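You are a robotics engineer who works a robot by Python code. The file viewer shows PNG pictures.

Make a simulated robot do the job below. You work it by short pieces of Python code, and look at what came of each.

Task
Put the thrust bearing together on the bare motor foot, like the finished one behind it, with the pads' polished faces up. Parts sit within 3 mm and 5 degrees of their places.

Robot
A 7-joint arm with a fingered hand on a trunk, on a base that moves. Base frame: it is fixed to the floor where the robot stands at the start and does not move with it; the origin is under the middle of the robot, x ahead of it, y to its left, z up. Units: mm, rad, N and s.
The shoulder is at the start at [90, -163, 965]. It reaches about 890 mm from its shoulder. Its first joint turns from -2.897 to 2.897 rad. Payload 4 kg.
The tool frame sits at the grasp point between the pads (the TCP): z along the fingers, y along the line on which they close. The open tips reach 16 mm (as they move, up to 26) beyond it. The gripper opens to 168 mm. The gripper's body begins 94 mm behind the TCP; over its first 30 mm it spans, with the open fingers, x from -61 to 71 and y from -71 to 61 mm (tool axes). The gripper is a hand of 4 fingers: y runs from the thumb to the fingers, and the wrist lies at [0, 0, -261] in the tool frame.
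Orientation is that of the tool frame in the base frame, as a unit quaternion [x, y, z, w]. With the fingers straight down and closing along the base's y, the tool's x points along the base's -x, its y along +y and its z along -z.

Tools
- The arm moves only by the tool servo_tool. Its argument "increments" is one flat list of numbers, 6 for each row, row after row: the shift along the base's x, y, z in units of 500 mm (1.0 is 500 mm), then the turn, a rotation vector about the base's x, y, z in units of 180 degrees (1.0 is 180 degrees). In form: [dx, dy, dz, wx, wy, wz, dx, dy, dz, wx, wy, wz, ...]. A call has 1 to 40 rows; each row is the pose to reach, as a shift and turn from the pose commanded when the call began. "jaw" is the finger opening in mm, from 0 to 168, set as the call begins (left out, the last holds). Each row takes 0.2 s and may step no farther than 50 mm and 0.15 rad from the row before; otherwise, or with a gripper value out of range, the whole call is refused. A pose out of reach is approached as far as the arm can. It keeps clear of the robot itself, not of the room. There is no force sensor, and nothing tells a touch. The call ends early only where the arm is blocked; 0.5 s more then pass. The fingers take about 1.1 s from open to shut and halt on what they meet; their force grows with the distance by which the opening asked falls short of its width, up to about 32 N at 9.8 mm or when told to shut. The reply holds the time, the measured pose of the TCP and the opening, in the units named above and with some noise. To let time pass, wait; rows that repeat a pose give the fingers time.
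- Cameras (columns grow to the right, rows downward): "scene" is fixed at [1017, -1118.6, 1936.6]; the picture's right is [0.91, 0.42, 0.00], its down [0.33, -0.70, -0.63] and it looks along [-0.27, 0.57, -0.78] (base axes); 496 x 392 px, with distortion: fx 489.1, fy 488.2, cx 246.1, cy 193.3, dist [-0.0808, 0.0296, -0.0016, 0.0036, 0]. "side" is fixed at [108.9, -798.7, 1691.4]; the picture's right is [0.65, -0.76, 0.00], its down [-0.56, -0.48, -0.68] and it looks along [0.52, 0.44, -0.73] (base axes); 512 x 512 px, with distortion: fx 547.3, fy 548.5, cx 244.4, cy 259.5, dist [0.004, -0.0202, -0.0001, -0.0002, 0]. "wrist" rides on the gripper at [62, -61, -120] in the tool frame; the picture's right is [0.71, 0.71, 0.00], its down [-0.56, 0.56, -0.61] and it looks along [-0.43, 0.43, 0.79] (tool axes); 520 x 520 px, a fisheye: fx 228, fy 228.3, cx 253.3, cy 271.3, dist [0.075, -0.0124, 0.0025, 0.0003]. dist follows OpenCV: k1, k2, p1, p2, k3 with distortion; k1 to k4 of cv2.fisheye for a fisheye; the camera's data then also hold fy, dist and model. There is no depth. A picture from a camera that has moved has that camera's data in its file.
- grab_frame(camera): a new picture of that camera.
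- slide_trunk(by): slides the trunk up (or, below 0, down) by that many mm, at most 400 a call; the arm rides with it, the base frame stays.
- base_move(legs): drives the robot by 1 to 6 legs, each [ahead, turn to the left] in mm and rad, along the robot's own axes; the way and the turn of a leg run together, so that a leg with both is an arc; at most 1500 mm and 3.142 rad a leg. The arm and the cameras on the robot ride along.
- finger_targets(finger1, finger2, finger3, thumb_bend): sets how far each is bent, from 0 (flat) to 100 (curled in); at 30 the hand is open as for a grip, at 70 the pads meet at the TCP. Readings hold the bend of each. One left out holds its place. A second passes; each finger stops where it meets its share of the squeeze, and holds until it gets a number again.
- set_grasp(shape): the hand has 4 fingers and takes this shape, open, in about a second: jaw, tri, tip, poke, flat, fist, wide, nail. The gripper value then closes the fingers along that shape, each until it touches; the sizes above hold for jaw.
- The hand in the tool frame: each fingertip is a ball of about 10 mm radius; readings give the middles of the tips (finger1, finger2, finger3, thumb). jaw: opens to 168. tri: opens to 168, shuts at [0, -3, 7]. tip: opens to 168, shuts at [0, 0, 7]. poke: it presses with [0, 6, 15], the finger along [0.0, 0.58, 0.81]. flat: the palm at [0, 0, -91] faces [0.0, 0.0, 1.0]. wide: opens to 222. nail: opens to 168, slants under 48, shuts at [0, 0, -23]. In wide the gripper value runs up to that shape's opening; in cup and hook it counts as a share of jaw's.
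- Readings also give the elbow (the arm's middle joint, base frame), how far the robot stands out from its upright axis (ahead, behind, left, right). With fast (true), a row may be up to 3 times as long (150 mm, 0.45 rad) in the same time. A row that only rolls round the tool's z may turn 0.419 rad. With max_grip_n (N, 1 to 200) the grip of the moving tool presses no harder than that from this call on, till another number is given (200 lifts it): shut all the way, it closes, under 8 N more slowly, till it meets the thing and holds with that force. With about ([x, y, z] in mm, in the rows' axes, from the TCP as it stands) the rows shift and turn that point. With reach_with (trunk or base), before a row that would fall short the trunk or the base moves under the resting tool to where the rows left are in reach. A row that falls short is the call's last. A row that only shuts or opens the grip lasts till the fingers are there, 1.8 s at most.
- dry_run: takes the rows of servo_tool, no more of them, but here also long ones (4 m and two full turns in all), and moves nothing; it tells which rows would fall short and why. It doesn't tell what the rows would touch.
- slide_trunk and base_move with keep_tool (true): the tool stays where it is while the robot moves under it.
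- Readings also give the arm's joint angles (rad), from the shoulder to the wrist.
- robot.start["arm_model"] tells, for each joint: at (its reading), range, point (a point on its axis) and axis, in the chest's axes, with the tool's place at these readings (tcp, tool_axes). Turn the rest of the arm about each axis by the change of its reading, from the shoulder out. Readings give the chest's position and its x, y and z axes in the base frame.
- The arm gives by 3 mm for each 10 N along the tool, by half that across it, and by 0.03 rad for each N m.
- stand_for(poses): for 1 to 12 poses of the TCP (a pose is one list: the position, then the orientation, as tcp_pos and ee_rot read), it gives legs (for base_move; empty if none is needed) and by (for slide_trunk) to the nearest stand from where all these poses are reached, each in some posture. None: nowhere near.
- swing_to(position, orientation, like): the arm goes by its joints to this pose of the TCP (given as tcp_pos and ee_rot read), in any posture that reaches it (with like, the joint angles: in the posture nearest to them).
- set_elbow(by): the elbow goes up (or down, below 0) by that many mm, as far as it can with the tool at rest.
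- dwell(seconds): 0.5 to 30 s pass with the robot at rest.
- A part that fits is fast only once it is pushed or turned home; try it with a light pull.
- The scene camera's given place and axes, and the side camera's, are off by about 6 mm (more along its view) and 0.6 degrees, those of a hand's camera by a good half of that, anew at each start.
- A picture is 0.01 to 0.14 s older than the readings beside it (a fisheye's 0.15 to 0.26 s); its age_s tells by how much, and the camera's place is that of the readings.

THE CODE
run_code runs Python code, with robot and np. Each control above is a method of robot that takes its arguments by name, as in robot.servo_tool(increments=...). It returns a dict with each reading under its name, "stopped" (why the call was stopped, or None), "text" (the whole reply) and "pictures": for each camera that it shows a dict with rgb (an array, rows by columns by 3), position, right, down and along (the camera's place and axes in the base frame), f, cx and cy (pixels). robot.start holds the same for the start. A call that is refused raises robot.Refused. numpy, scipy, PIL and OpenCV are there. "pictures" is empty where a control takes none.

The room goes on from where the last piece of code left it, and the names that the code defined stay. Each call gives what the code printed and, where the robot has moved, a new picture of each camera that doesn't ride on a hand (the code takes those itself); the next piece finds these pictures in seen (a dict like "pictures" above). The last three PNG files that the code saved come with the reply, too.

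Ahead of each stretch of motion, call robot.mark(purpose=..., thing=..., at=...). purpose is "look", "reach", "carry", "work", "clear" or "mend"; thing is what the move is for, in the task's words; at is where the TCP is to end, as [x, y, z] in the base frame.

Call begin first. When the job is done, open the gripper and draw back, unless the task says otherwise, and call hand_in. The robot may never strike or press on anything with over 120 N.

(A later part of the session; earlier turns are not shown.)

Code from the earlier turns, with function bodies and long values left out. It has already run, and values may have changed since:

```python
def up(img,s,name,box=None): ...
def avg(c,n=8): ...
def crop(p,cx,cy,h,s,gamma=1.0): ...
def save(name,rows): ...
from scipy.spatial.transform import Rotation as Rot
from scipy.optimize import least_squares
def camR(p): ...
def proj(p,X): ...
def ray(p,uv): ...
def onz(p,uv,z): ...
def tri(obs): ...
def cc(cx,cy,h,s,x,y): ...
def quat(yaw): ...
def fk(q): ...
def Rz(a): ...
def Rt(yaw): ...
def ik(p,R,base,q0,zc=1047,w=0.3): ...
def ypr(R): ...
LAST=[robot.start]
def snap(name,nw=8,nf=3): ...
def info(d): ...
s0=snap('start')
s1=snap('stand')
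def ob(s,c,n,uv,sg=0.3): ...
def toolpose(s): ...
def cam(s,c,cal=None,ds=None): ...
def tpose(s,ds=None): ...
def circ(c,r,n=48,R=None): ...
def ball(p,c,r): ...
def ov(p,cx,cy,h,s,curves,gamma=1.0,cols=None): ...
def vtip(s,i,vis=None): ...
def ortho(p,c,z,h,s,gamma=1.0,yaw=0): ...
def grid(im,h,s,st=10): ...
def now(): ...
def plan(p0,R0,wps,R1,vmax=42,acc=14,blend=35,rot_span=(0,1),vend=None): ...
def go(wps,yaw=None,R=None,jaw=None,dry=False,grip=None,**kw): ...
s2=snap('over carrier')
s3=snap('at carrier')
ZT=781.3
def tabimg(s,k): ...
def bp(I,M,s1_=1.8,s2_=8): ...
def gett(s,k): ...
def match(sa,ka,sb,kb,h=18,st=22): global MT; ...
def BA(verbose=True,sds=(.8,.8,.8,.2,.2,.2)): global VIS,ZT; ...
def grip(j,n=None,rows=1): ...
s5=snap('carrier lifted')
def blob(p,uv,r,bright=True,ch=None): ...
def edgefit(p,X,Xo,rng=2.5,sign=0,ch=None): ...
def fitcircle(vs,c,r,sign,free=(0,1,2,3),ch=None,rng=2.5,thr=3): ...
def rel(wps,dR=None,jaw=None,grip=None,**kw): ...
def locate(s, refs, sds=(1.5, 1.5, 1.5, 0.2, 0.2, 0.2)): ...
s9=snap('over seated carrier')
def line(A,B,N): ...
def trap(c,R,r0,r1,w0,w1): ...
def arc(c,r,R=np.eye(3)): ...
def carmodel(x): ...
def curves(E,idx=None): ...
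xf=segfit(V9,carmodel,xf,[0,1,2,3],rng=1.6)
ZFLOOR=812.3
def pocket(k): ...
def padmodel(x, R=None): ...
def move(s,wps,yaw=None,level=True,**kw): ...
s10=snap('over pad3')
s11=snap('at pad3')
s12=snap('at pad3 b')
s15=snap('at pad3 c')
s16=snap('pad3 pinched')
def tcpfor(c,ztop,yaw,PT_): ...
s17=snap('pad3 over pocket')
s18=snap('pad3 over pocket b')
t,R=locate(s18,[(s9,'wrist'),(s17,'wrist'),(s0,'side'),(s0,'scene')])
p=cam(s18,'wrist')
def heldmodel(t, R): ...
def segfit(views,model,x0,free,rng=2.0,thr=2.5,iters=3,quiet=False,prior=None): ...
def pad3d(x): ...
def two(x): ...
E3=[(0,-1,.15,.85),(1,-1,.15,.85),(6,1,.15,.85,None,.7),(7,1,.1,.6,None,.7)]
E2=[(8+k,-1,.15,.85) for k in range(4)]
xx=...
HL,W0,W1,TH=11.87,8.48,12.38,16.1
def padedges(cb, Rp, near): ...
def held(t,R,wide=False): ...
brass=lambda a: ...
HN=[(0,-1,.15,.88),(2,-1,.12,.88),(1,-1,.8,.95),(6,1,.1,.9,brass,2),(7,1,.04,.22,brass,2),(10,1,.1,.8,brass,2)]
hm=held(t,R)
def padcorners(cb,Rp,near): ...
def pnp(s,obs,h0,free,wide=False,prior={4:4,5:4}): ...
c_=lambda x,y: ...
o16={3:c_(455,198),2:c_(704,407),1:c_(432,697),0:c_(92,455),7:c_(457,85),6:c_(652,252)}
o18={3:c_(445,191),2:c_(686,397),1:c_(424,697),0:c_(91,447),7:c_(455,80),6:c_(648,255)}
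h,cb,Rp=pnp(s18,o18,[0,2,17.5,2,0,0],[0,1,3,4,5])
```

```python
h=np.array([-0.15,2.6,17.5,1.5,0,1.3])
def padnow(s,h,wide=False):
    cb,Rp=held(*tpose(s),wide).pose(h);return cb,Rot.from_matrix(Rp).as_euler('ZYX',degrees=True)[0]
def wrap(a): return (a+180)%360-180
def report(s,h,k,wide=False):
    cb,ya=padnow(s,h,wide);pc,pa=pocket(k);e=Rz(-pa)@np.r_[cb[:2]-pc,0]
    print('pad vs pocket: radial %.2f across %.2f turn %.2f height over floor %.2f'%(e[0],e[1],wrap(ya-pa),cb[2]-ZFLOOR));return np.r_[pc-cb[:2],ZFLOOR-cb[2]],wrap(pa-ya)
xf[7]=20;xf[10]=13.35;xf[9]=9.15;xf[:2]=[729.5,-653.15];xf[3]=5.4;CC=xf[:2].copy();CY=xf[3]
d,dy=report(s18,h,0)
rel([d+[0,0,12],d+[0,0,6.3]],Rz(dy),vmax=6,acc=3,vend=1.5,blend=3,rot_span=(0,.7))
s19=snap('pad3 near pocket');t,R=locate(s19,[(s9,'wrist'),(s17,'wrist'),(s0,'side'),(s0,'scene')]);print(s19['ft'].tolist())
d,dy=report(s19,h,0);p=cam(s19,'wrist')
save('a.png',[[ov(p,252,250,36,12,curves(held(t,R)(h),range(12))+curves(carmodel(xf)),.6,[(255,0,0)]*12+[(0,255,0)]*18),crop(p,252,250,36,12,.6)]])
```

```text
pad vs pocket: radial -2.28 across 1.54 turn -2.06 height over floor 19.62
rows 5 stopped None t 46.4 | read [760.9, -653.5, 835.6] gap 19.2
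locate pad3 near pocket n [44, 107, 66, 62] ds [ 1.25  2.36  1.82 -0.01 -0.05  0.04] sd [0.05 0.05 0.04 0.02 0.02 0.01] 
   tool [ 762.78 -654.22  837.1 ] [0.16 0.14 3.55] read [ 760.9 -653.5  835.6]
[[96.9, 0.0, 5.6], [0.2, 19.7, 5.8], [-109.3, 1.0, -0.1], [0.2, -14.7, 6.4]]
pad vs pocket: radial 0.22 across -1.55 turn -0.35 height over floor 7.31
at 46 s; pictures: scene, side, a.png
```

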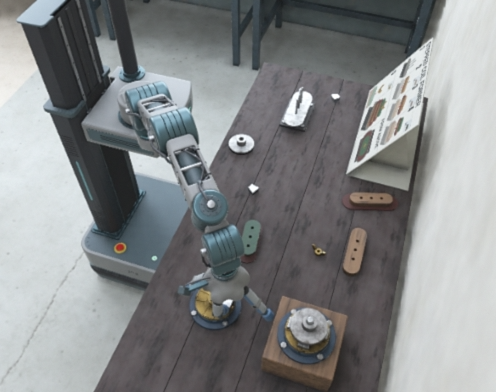

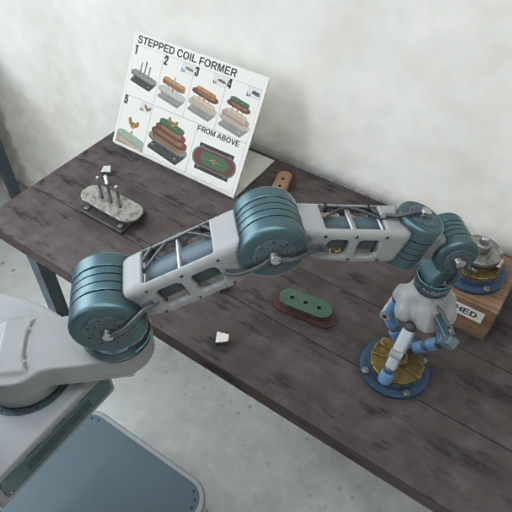

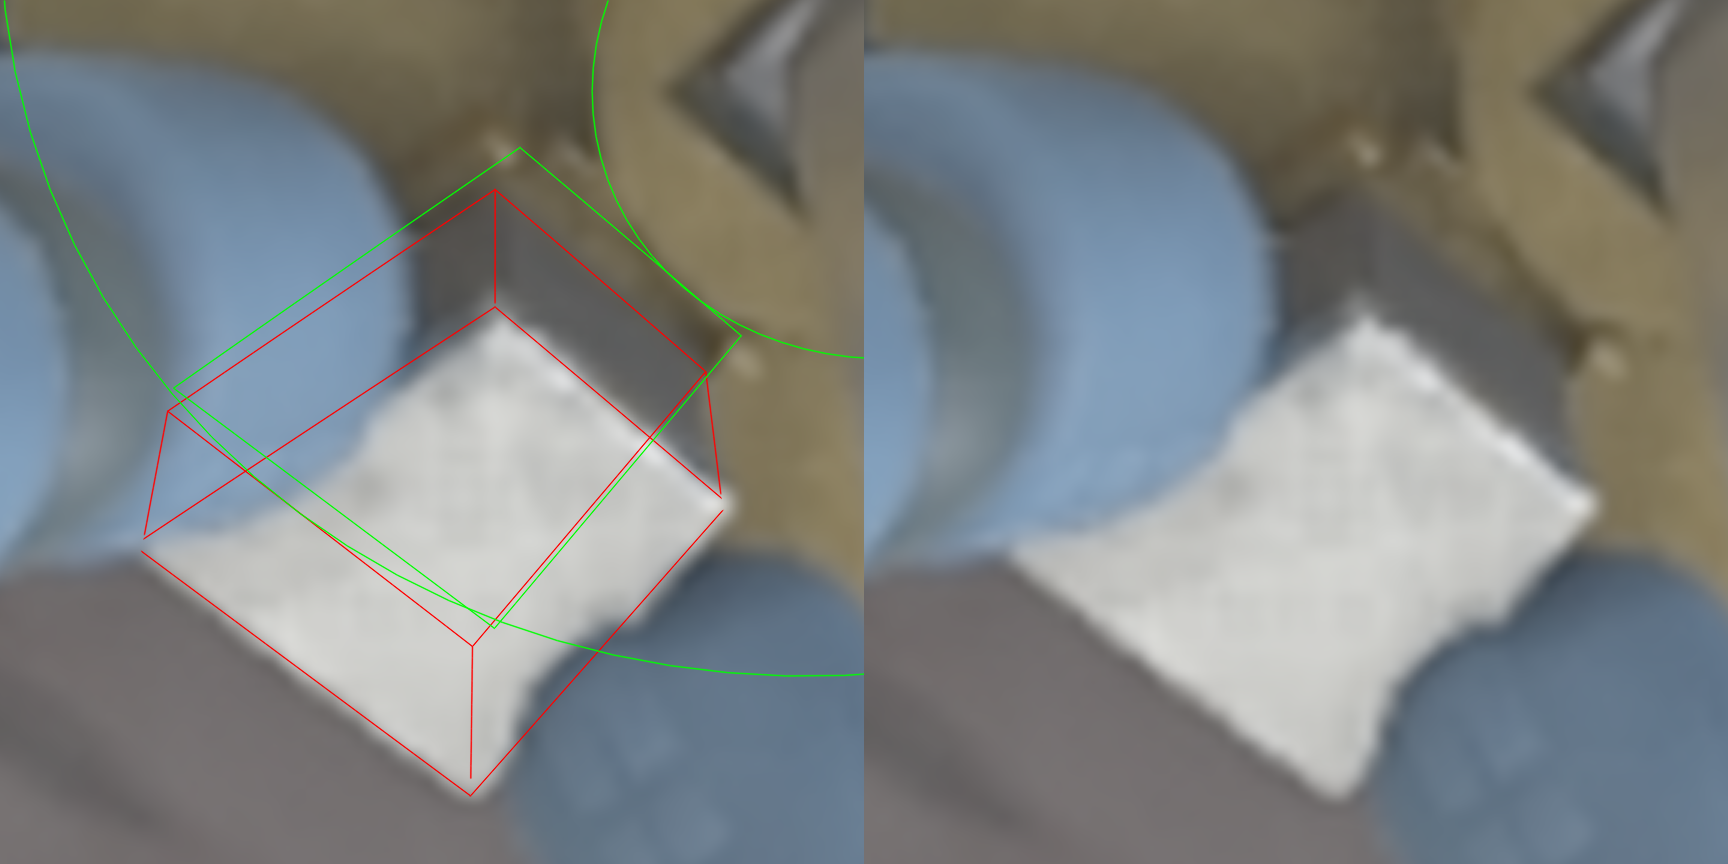

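```python
def fkread(s):
    a,b,_=fk(np.array(s['q']));return Rz(np.degrees(0.113))@a+np.array([187.5,-207,1047])
for s in (s10,s11,s12,s15,s16,s17,s18,s19): print(s['name'],'vis',tpose(s)[0].round(1),'fk-vis',(fkread(s)-tpose(s)[0]).round(1),'read-vis',(s['pos']-tpose(s)[0]).round(1),'cam-vis',(-s['ds'][:3]).round(1),s['q'])
rel([[d[0]*.7,d[1]*.7,-1.8]],vmax=.8,acc=1)
s20=snap('pad3 at rim');t,R=locate(s20,[(s9,'wrist'),(s17,'wrist'),(s19,'wrist'),(s0,'side')]);print(s20['ft'].tolist(),s20['q'])
d,dy=report(s20,h,0);p=cam(s20,'wrist')
save('a.png',[[ov(p,252,250,36,12,curves(held(t,R)(h),range(12))+curves(carmodel(xf)),.6,[(255,0,0)]*12+[(0,255,0)]*18),crop(p,252,250,36,12,.6)]])
```

```text
over pad3 vis [ 805.1 -466.2  835. ] fk-vis [-0.2  0.6 -2.8] read-vis [-0.9  1.   1.1] cam-vis [ 0.5 -1.4  0.8] [0.651, -0.133, 0.695, 1.466, 0.009, 0.984, -2.15]
at pad3 vis [ 806.  -469.3  803.9] fk-vis [-0.9  0.3 -3.4] read-vis [-0.1  0.8 -0.8] cam-vis [-0.5  0.3  0.7] [0.656, -0.127, 0.757, 1.48, -0.003, 0.902, -2.142]
at pad3 b vis [ 805.2 -465.2  799.1] fk-vis [-0.2  1.4 -2.5] read-vis [-1.3  0.4  1.3] cam-vis [-0.   0.2 -0.6] [0.651, -0.131, 0.757, 1.496, -0.002, 0.885, -2.135]
at pad3 c vis [ 806.9 -459.3  799.3] fk-vis [-1.   2.2 -2. ] read-vis [-1.6  2.   1.7] cam-vis [-0.   0.8  0.7] [0.644, -0.136, 0.749, 1.508, -0.002, 0.881, -2.122]
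pad3 pinched vis [ 806.3 -457.7  799.2] fk-vis [ 0.2  0.3 -2. ] read-vis [-1.1  0.4  1.5] cam-vis [ 0.6 -0.8  0.3] [0.644, -0.136, 0.75, 1.506, -0.002, 0.881, -2.122]
pad3 over pocket vis [ 759.7 -651.6  849.5] fk-vis [-0.4  0.9 -2.3] read-vis [-1.1  1.   0.6] cam-vis [-0.2 -0.4 -0.6] [0.841, -0.009, 0.949, 0.955, 0.0, 1.239, -2.321]
pad3 over pocket b vis [ 759.9 -651.3  849.4] fk-vis [-0.6  0.7 -2.3] read-vis [-1.2  0.8  0.8] cam-vis [-0.2 -0.4 -0.5] [0.841, -0.009, 0.949, 0.955, 0.0, 1.239, -2.321]
pad3 near pocket vis [ 762.8 -654.2  837.1] fk-vis [-1.4  0.2 -3.3] read-vis [-1.9  0.7 -1.5] cam-vis [-1.3 -2.4 -1.8] [0.845, -0.012, 0.991, 0.925, 0.0, 1.229, -2.351]
rows 3 stopped None t 47.3 | read [762.2, -651.4, 835.0] gap 19.2
locate pad3 at rim n [48, 101, 108, 71] ds [ 1.62  0.34 -1.43 -0.02 -0.    0.02] sd [0.04 0.04 0.03 0.01 0.01 0.01] 
   tool [ 763.29 -652.4   834.09] [0.12 0.12 3.52] read [ 762.2 -651.4  835. ]
[[96.9, 0.0, 5.6], [0.2, 19.7, 5.8], [-109.3, 1.0, -0.1], [0.2, -14.7, 6.4]] [0.843, -0.014, 0.986, 0.939, 0.0, 1.218, -2.347]
pad vs pocket: radial 0.91 across 0.20 turn -0.38 height over floor 4.30
at 47 s; pictures: scene, side, a.png
```

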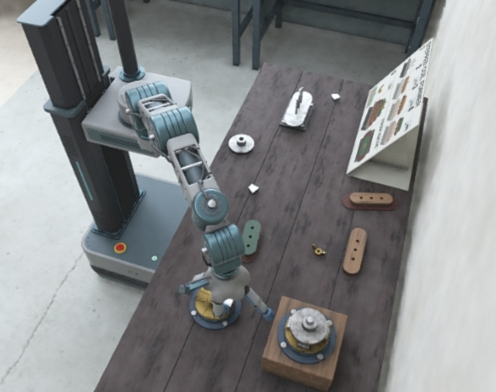

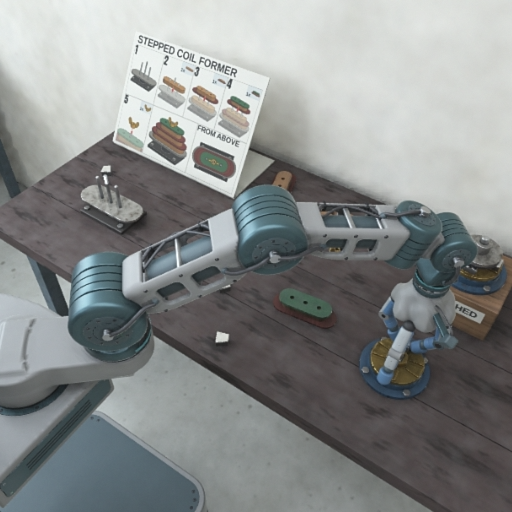

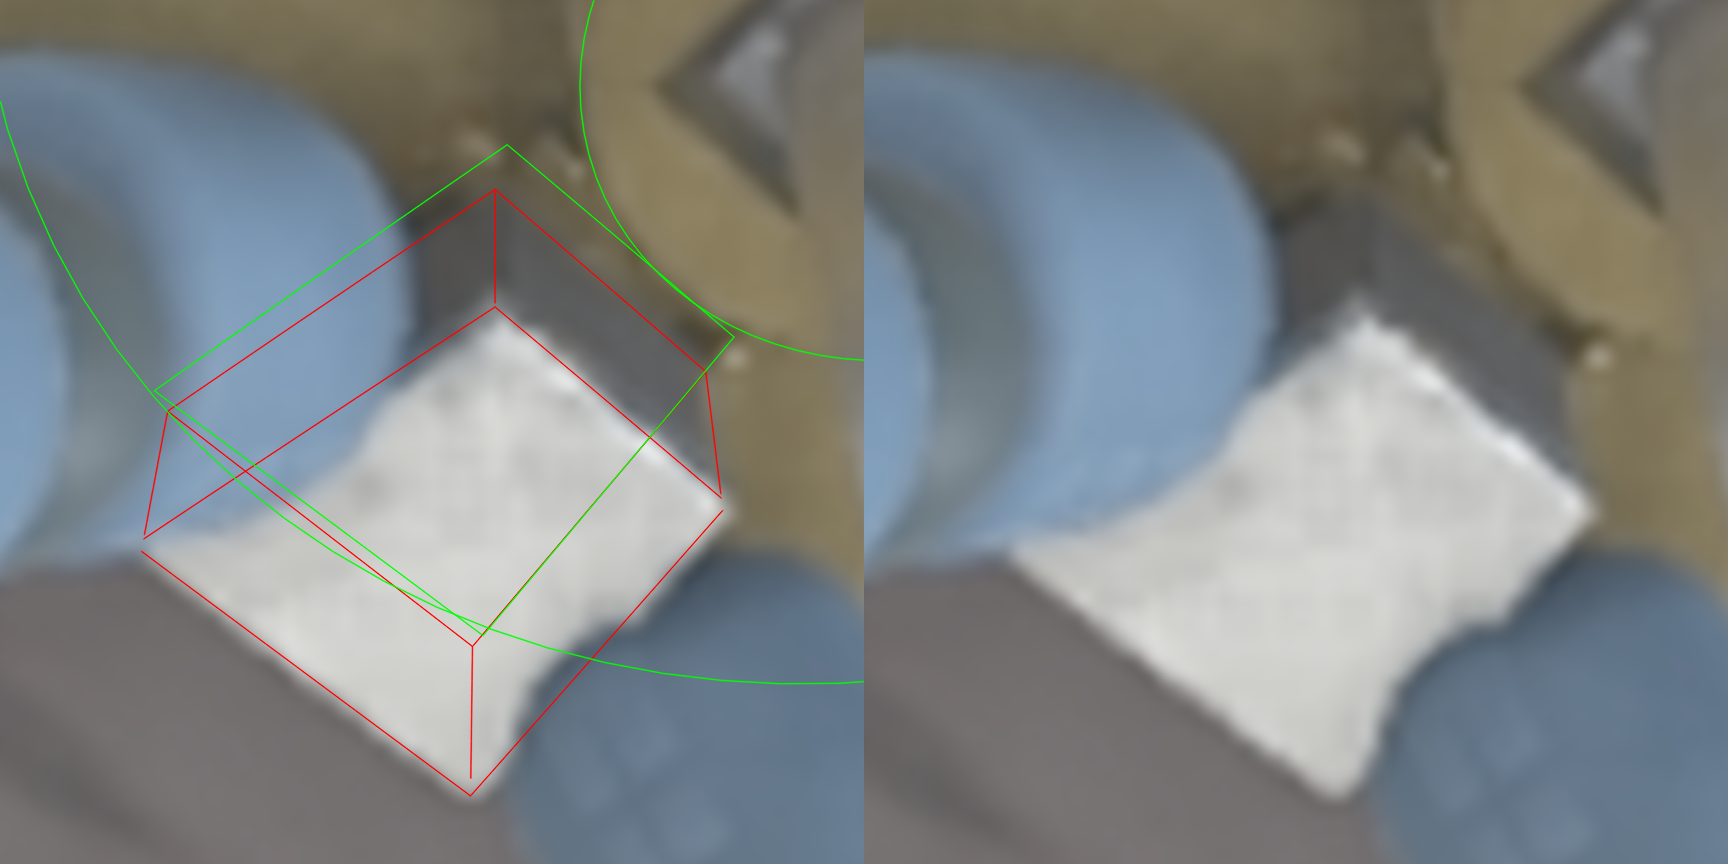

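```python
def rows(L,**a):
    inc=[]
    for v in L: inc+=[float(c)/500 for c in v[:3]]+[0.,0.,float(v[3])/180 if len(v)>3 else 0.]
    r=robot.servo_tool(increments=inc,**a);LAST[0]=r;print('rows',len(L),'stopped',r['stopped'],'t',r['time_s'],'| read',r['tcp_pos'],'gap',r['finger_gap'],r['fingertips']);return r
e=d[:2]*.8
rows([[*e,0],[*e,-1],[*e,-2.2],[*e,-3.4]])
s21=snap('pad3 in');t,R=locate(s21,[(s9,'wrist'),(s17,'wrist'),(s19,'wrist'),(s0,'side')])
d,dy=report(s21,h,0);p=cam(s21,'wrist')
save('a.png',[[ov(p,252,250,36,12,curves(held(t,R)(h),range(12))+curves(carmodel(xf)),.6,[(255,0,0)]*12+[(0,255,0)]*18),crop(p,252,250,36,12,.6)]])
```

```text
rows 4 stopped None t 48.4 | read [761.0, -652.4, 832.5] gap 19.1 [[96.9, 0.0, 5.6], [0.2, 19.7, 5.8], [-109.3, 1.0, -0.1], [0.7, -16.3, 6.3]]
locate pad3 in n [43, 99, 106, 68] ds [ 0.2   0.51  1.08 -0.07 -0.07 -0.06] sd [0.04 0.04 0.03 0.01 0.01 0.01] 
   tool [ 762.01 -652.08  831.9 ] [0.09 0.08 3.55] read [ 761.  -652.4  832.5]
pad vs pocket: radial -0.32 across 0.63 turn -0.35 height over floor 2.11
at 48 s; pictures: scene, side, a.png
```

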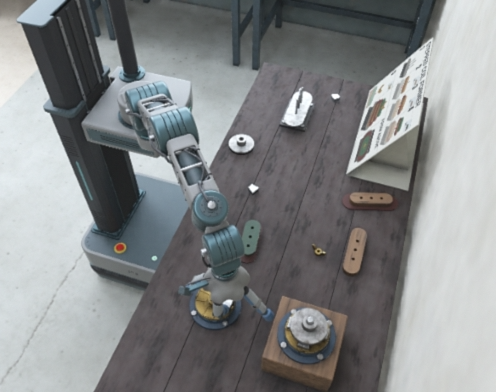

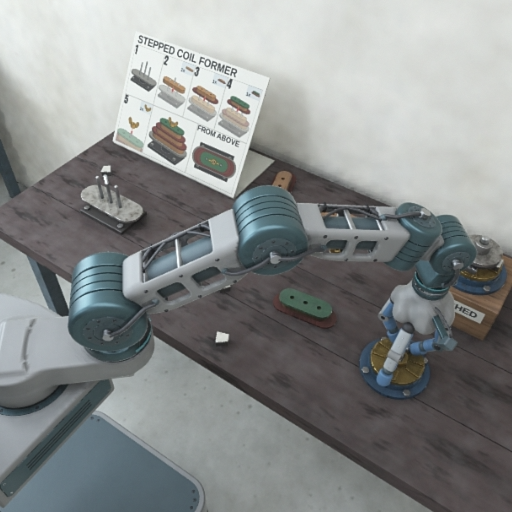

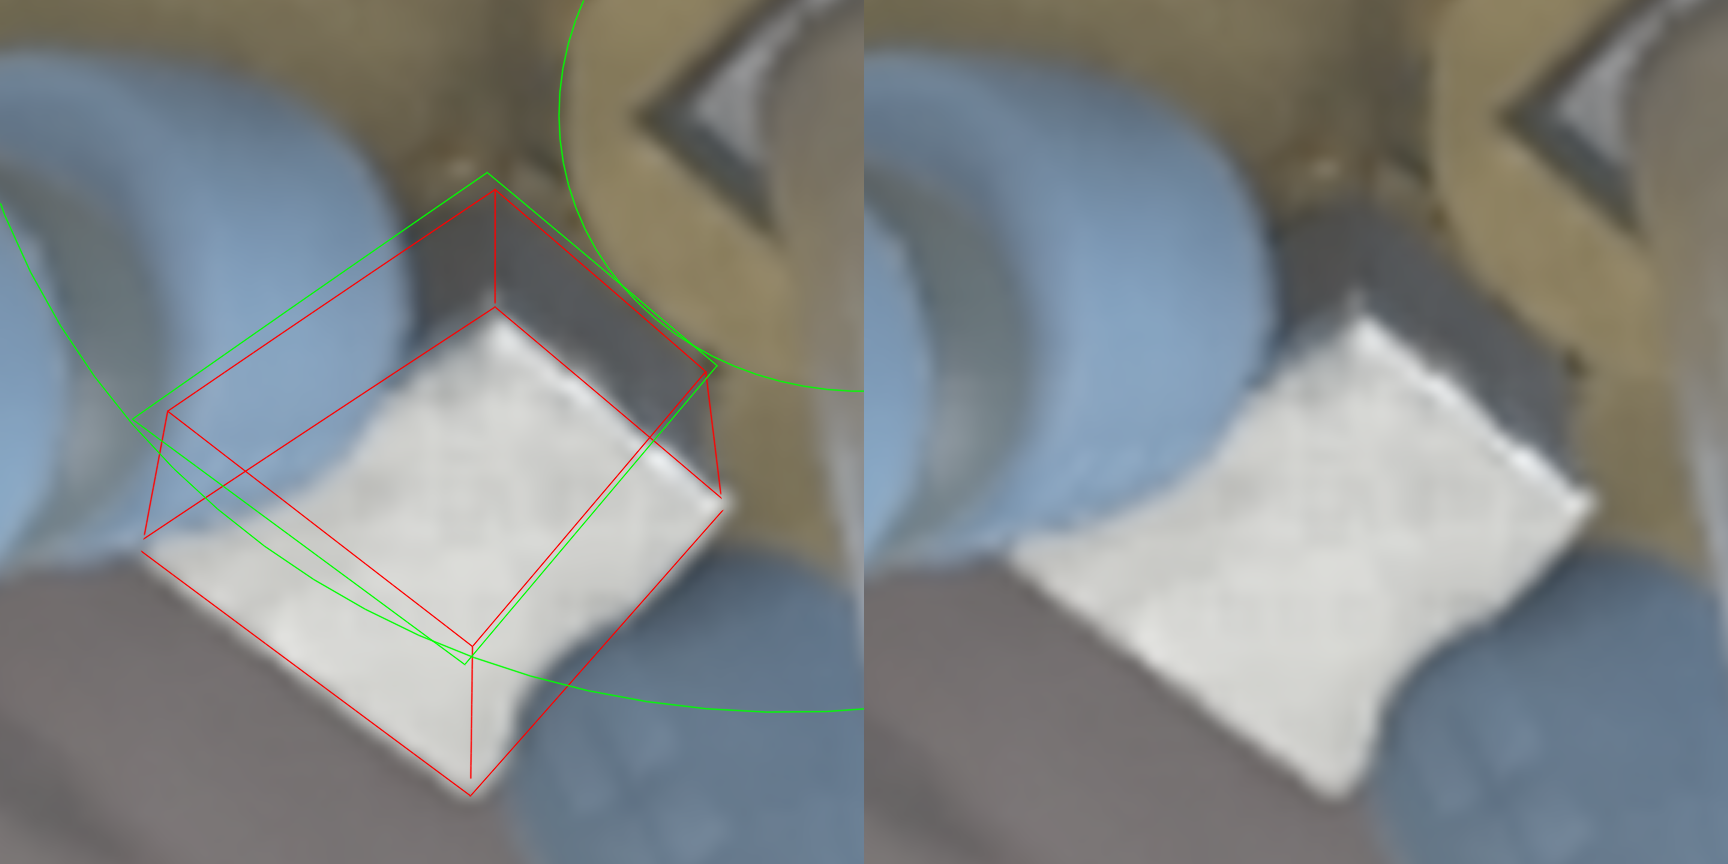

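```python
robot.mark(purpose='clear',thing='first pad of the thrust bearing',at=[757,-652,890])
rows([[0,0,-1.3],[-1.5,0,-1],[-4,0,4],[-5,0,18],[-5,0,38],[-5,0,54],[-5,0,60]],jaw=31)
s22=snap('pad3 placed');t,R=locate(s22,[(s9,'wrist'),(s17,'wrist'),(s0,'side')]);p=cam(s22,'wrist')
def seated(k): c,a=pocket(k);return [*c,ZFLOOR,a]
def padat(x,near=()): return padedges(np.array(x[:3]),Rot.from_euler('ZYX',[x[3],*(x[4:6] if len(x)>4 else [0,0])],degrees=True).as_matrix(),near)
save('a.png',[[ov(p,262,205,55,8,curves(padat(seated(0)),range(12))+curves(carmodel(xf)),.7,[(255,0,0)]*12+[(0,255,0)]*18),crop(p,262,205,55,8,.7)]])
save('b.png',[[crop(s22['side'],400,360,35,10,.8),crop(s22['scene'],220,302,35,10,.8)]])
```

```text
rows 7 stopped None t 50.3 | read [756.0, -652.0, 891.7] gap 31.1 [[122.7, 0.7, -12.2], [-0.1, 24.8, 7.2], [-123.5, 0.1, -12.9], [0.6, -25.2, 7.6]]
locate pad3 placed n [51, 106, 99] ds [ 0.5   0.74  0.06 -0.   -0.08  0.08] sd [0.06 0.07 0.06 0.02 0.02 0.01] 
   tool [ 755.83 -652.74  890.72] [0.09 0.04 3.55] read [ 756.  -652.   891.7]
at 50 s; pictures: scene, side, a.png, b.png
```

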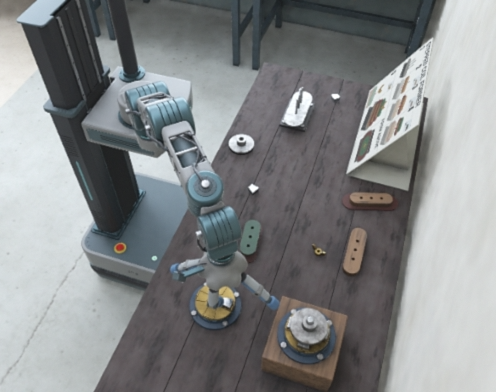

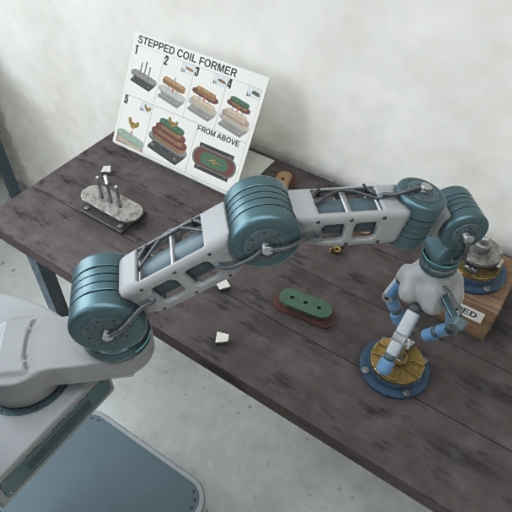

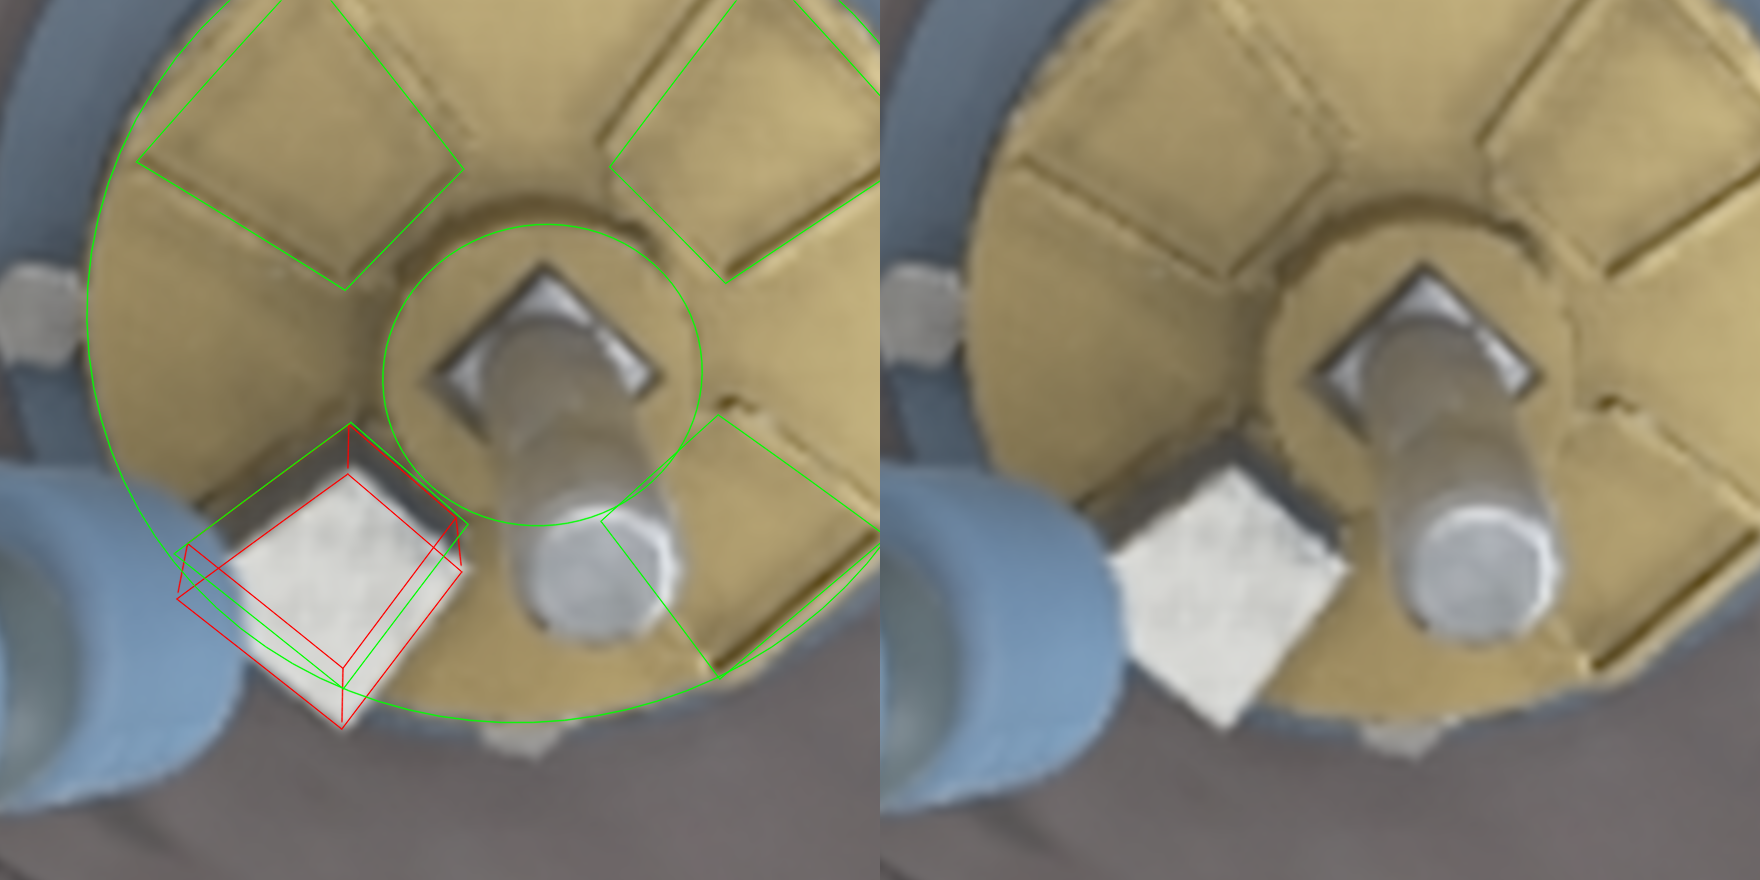

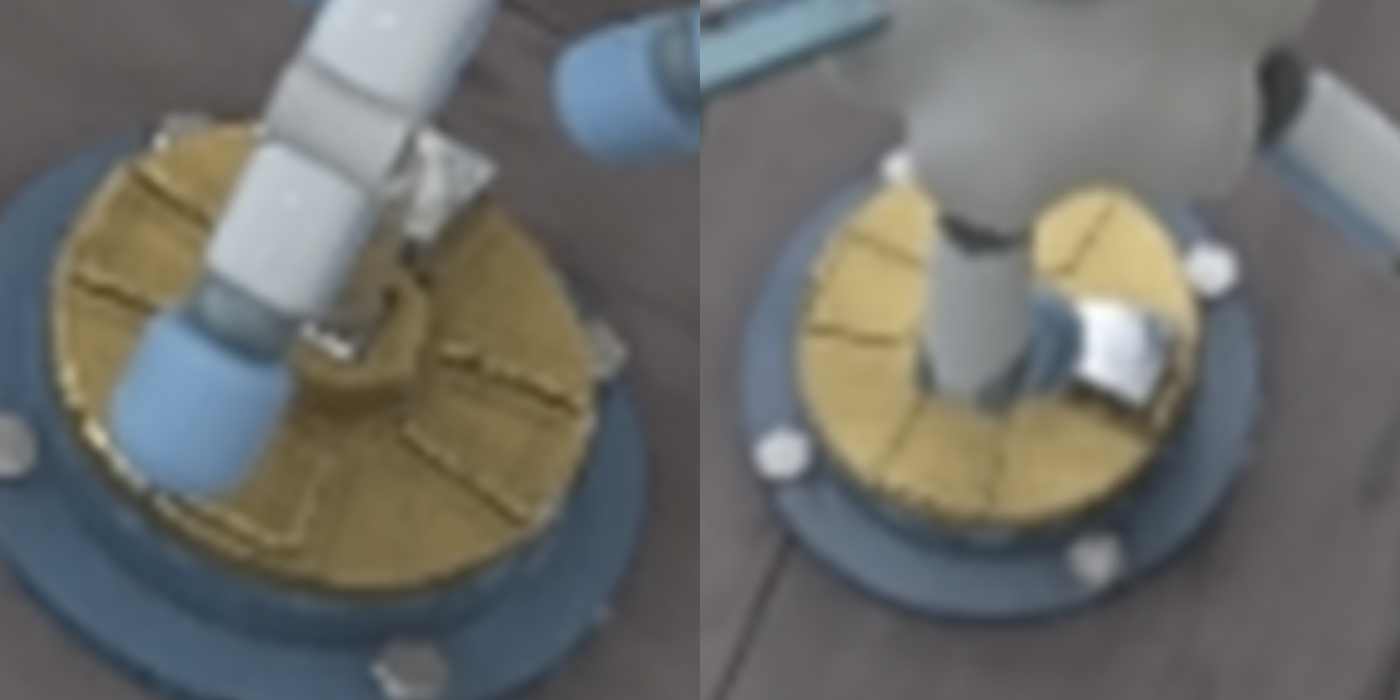

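```python
P2=np.array([662.9,-272.04]);T2=-21.95
robot.mark(purpose='reach',thing='second pad of the thrust bearing',at=[663,-272,800])
move(s22,[[P2[0]+12,P2[1]-45,880],[*P2,824]],yaw=T2,jaw=42,blend=60,vmax=42,acc=12,vend=7,rot_span=(.1,.85))
s23=snap('over pad2');info(s23)
t,R=locate(s23,[(s2,'wrist'),(s3,'wrist'),(s1,'wrist'),(s0,'side')]);p=cam(s23,'wrist')
TN=[(0,-1,.3,.85),(1,-1,.15,.85),(2,-1,.15,.85),(3,-1,.15,.6)]
x=segfit([(p,TN)],lambda x:padat(x,(2,3)),[*P2,ZT,T2],[0,1,3]);print('pad in tool',R.T@(x[:3]-t))
save('a.png',[[ov(p,252,245,50,8,curves(padat(x,(2,3)),range(8)),.7)]])
```

```text
rows 14 stopped None t 53.5 | read [663.7, -272.9, 827.8] gap 41.7
over pad2 pos [ 663.7 -272.9  827.8] rpy [ -0.04   0.23 -21.56] gap 41.7 cam in tool [  60.8  -63.1 -119.4] 
 ft [[123.1, 0.2, -12.5], [-0.5, 31.2, 7.2], [-123.5, 0.1, -12.9], [0.2, -30.6, 6.7]] bend [6.0, 60.0, 5.0, 60.0] 
 q [0.344, -0.096, 0.115, 2.421, 0.0, 0.607, -1.332] base [184.8, -207.3, 0.113] chest [187.8, -206.9, 1047.9]
locate over pad2 n [38, 10, 65, 89] ds [ 0.23 -0.72  0.11 -0.04 -0.14 -0.09] sd [0.05 0.08 0.09 0.02 0.03 0.02] 
   tool [ 664.08 -275.9   827.25] [ -0.06   0.12 -21.56] read [ 663.7 -272.9  827.8]
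fit [ 662.72 -272.14  782.25  -22.51] res [(0, 16, -0.13), (1, 20, 0.04), (2, 15, -0.05), (3, 14, 0.12)]
pad in tool [ 2.55755687  3.03969853 44.99983972]
at 54 s; pictures: scene, side, a.png
```

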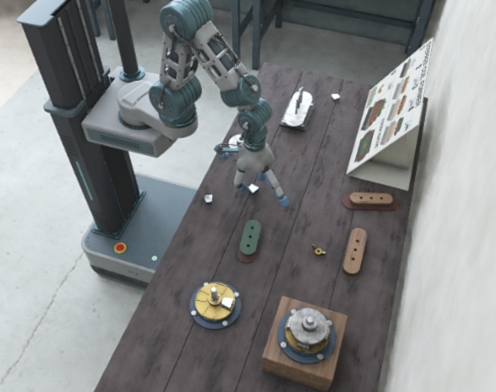

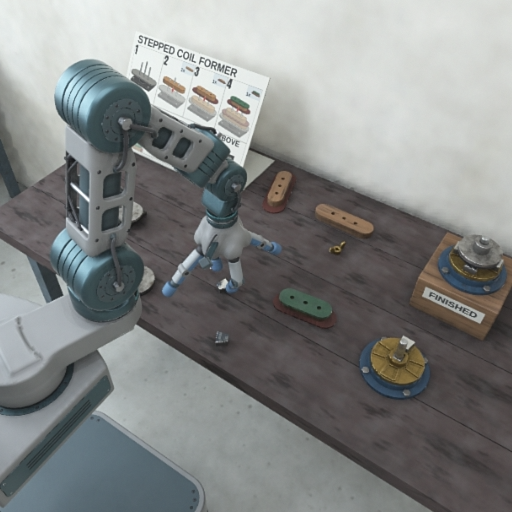

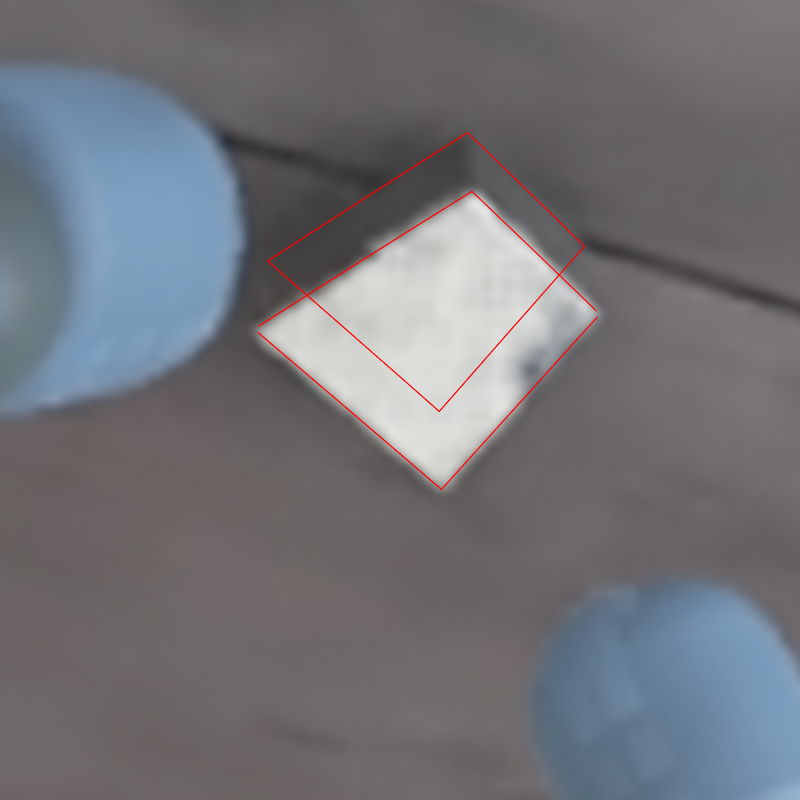

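```python
P2=x[:2].copy();T2=-22.2
move(s23,[[*P2,815],[*P2,799.8]],yaw=T2,vmax=10,acc=5,vend=2.5,blend=6,rot_span=(0,.6))
s24=snap('at pad2');t,R=locate(s24,[(s23,'wrist'),(s3,'wrist'),(s1,'wrist'),(s0,'side')]);p=cam(s24,'wrist')
x=segfit([(p,TN)],lambda x:padat(x,(2,3)),[*P2,ZT,T2],[0,1,3]);print('pad in tool',R.T@(x[:3]-t))
```

```text
rows 5 stopped None t 55.0 | read [661.8, -266.8, 798.2] gap 41.7
locate at pad2 n [79, 9, 32, 41] ds [ 0.68  0.2   0.53  0.06 -0.1   0.02] sd [0.05 0.08 0.07 0.03 0.03 0.02] 
   tool [ 661.6  -267.8   797.06] [  0.35  -0.21 -22.  ] read [ 661.8 -266.8  798.2]
fit [ 662.85 -271.96  782.25  -22.25] res [(0, 18, 0.06), (1, 22, 0.12), (2, 17, -0.01), (3, 16, 0.21)]
pad in tool [-2.66449307 -3.48356758 14.79497404]
at 55 s; pictures: scene, side
```

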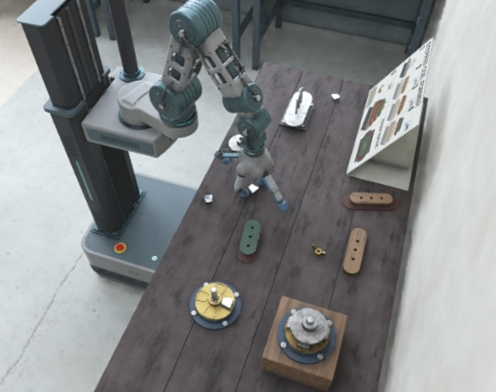

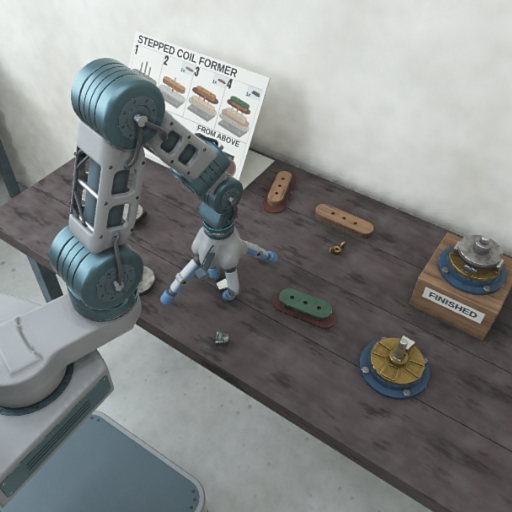

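```python
print(s24['ft'].tolist())
CMD={'p':np.array([662.62,-267.76,796.39]),'R':Rot.from_euler('xyz',[.2,-.15,-22.0],degrees=True).as_matrix()@Rt(0)}
EO=np.array([-.6,-.6,.7]);ELOG=[]
def goto(wps,yaw=None,eo=None,**kw):
    eo=EO if eo is None else eo
    R1=CMD['R'] if yaw is None else Rt(yaw);W=[np.array(w,float)-eo-CMD['p'] for w in wps]
    r=rel(W,R1@CMD['R'].T,**kw)
    if r is not None: CMD['p']=CMD['p']+W[-1];CMD['R']=R1
    return r
def steps(L,**a):
    r=rows(L,**a);CMD['p']=CMD['p']+np.array(L[-1][:3],float)
    if len(L[-1])>3: CMD['R']=Rz(L[-1][3])@CMD['R']
    return r
def look(name,refs):
    s=snap(name);t,R=locate(s,[r if isinstance(r,tuple) else (r,'wrist') for r in refs]);e=t-CMD['p'];ELOG.append((name,e))
    print('   off commanded',e.round(2),'turn',(ypr(R)-ypr(CMD['R'])).round(2),'tips',s['ft'].tolist());return s,t,R,cam(s,'wrist')
SD=(s0,'side');SC=(s0,'scene')
goto([[x[0],x[1],799.7]],yaw=T2,vmax=2.5,acc=2)
s25,t,R,p=look('at pad2 b',[s23,s24,SD])
x=segfit([(p,TN)],lambda x:padat(x,(2,3)),[*P2,ZT,T2],[0,1,3]);print('pad in tool',R.T@(x[:3]-t))
```

```text
[[123.1, 0.2, -12.5], [-0.5, 31.2, 7.2], [-123.5, 0.1, -12.9], [0.2, -30.6, 6.7]]
rows 3 stopped None t 56.0 | read [661.7, -269.8, 799.4] gap 41.7
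locate at pad2 b n [82, 81, 45] ds [ 0.23 -0.25  0.06  0.03 -0.11 -0.07] sd [0.04 0.06 0.06 0.02 0.02 0.02] 
   tool [ 663.09 -271.22  798.7 ] [  0.04   0.13 -22.52] read [ 661.7 -269.8  799.4]
   off commanded [-0.36  0.14 -0.3 ] turn [ 0.04  0.13 -0.32] tips [[123.1, 0.2, -12.5], [-0.5, 31.2, 7.2], [-123.5, 0.1, -12.9], [0.2, -30.6, 6.7]]
fit [ 662.81 -271.94  782.25  -22.24] res [(0, 18, 0.06), (1, 22, 0.23), (2, 17, -0.06), (3, 16, 0.48)]
pad in tool [-0.05464034 -0.78300489 16.44989989]
at 56 s; pictures: scene, side
```

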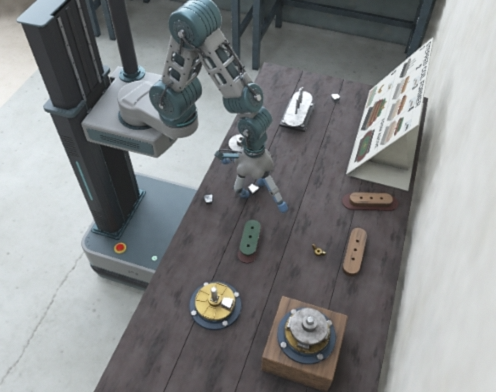

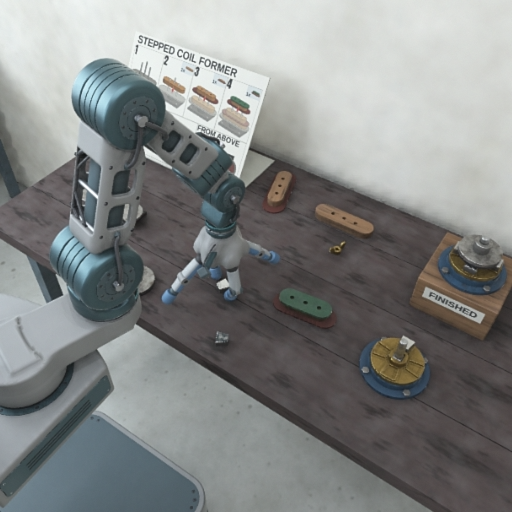

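```python
grip(0,10)
s26,t,R,p=look('pad2 pinched',[s23,s24,s25])
h=segfit([(p,[(0,-1,.2,.85),(2,-1,.15,.85),(1,-1,.75,.95),(3,-1,.03,.2)])],held(t,R),[0,1,t[2]-ZT,0,0,0],[0,1,3],rng=3)
save('a.png',[[ov(p,252,255,32,12,curves(held(t,R)(h),range(12)),.6),crop(p,252,255,32,12,.6)]])
```

```text
grip None 57.7 [661.7, -269.9, 799.1] gap 18.1 [[113.9, 0.2, -5.0], [0.8, 17.0, 6.8], [-113.0, -0.2, -3.8], [0.2, -18.5, 6.0]] [14.0, 67.0, 15.0, 65.0]
locate pad2 pinched n [84, 83, 86] ds [-0.22 -0.6   0.38  0.01 -0.09 -0.05] sd [0.03 0.05 0.05 0.02 0.02 0.01] 
   tool [ 662.7  -271.6   798.78] [ -0.     0.15 -22.5 ] read [ 661.7 -269.9  799.1]
   off commanded [-0.75 -0.24 -0.22] turn [-0.    0.15 -0.3 ] tips [[113.9, 0.2, -5.0], [0.8, 17.0, 6.8], [-113.0, -0.2, -3.8], [0.2, -18.5, 6.0]]
fit [-0.81 -0.23 16.53  0.57  0.    0.  ] res [(0, 22, -0.15), (2, 17, -0.27), (1, 6, 0.11), (3, 6, 1.35)]
at 58 s; pictures: scene, side, a.png
```

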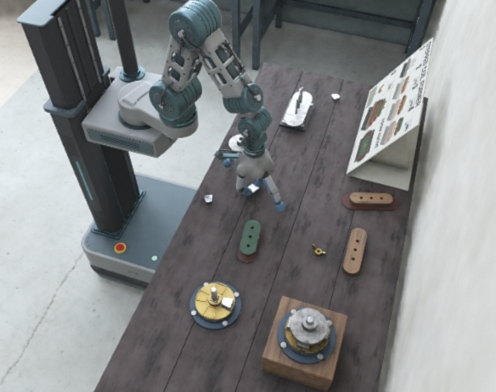

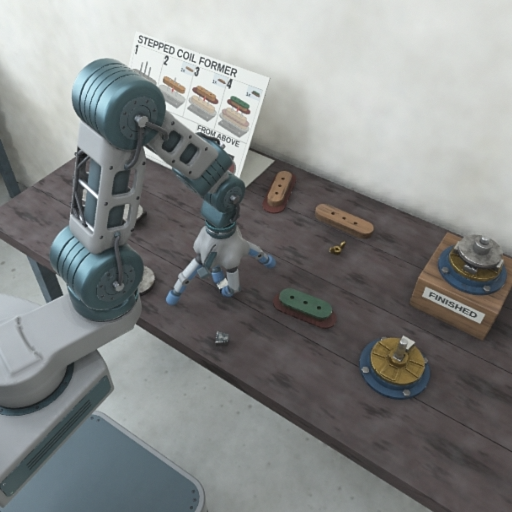

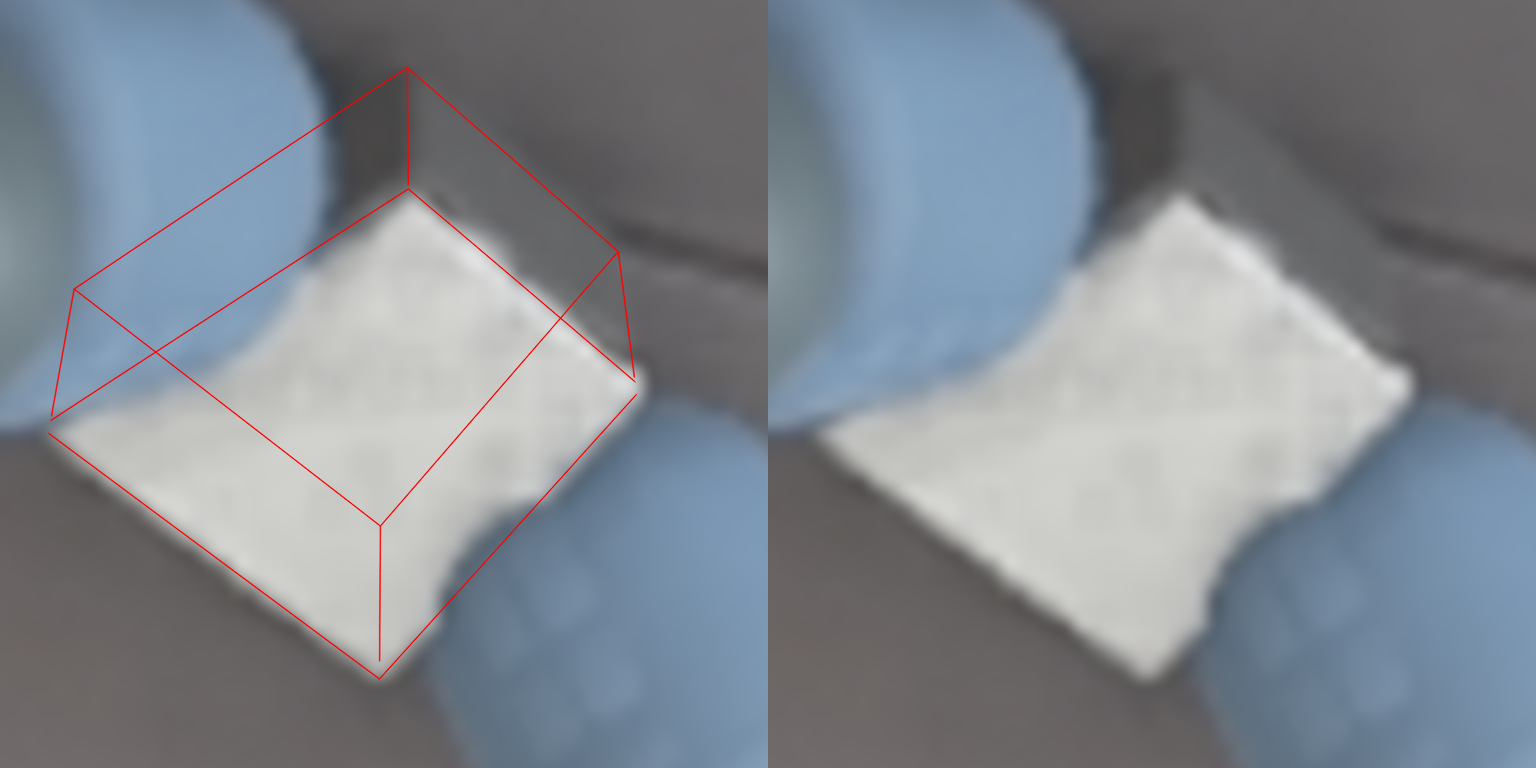

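```python
def target(k,h,height,wide=False,out=0):
    pc,pa=pocket(k);yaw=wrap(pa-h[3]-(180 if wide else 0));u=np.array([np.cos(np.radians(pa)),np.sin(np.radians(pa))])
    return np.r_[pc+out*u,ZFLOOR+height]-Rt(yaw)@h[:3],yaw
h[2]+=.3
tg,yaw=target(3,h,10,out=1);print(tg,yaw)
robot.mark(purpose='carry',thing='second pad of the thrust bearing',at=target(3,h,0)[0].round(0).tolist())
goto([[t[0],t[1],905],[703,-692,910],tg+[0,0,25],tg],yaw=yaw,vmax=32,acc=6,vend=2.5,blend=[75,30,15],rot_span=(.1,.8))
s27,t,R,p=look('pad2 over pocket',[s9,s22,s17,SD,SC])
up(s27['wrist']['rgb'],2,'w.png')
save('a.png',[[ov(p,252,250,36,12,curves(held(t,R)(h),range(12))+curves(carmodel(xf)),.6,[(255,0,0)]*12+[(0,255,0)]*18),crop(p,252,250,36,12,.6)]])
report(s27,h,3)
```

```text
[ 732.86479015 -686.16745409  839.1345046 ] -85.17143100119517
rows 26 stopped None t 63.4 | read [732.5, -685.7, 838.6] gap 18.2
locate pad2 over pocket n [57, 82, 49, 106, 69] ds [ 1.29  2.3   0.18 -0.12  0.02  0.  ] sd [0.04 0.05 0.04 0.01 0.02 0.01] 
   tool [ 733.75 -686.09  838.12] [ -0.21  -0.15 -85.64] read [ 732.5 -685.7  838.6]
   off commanded [ 0.28 -0.52 -0.31] turn [-0.21 -0.15 -0.47] tips [[96.4, 0.5, 4.4], [0.1, 16.2, 5.9], [-98.8, 0.3, 5.4], [0.2, -18.5, 6.0]]
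pad vs pocket: radial 1.05 across 0.81 turn -0.47 height over floor 8.99
at 63 s; pictures: scene, side, w.png, a.png
```

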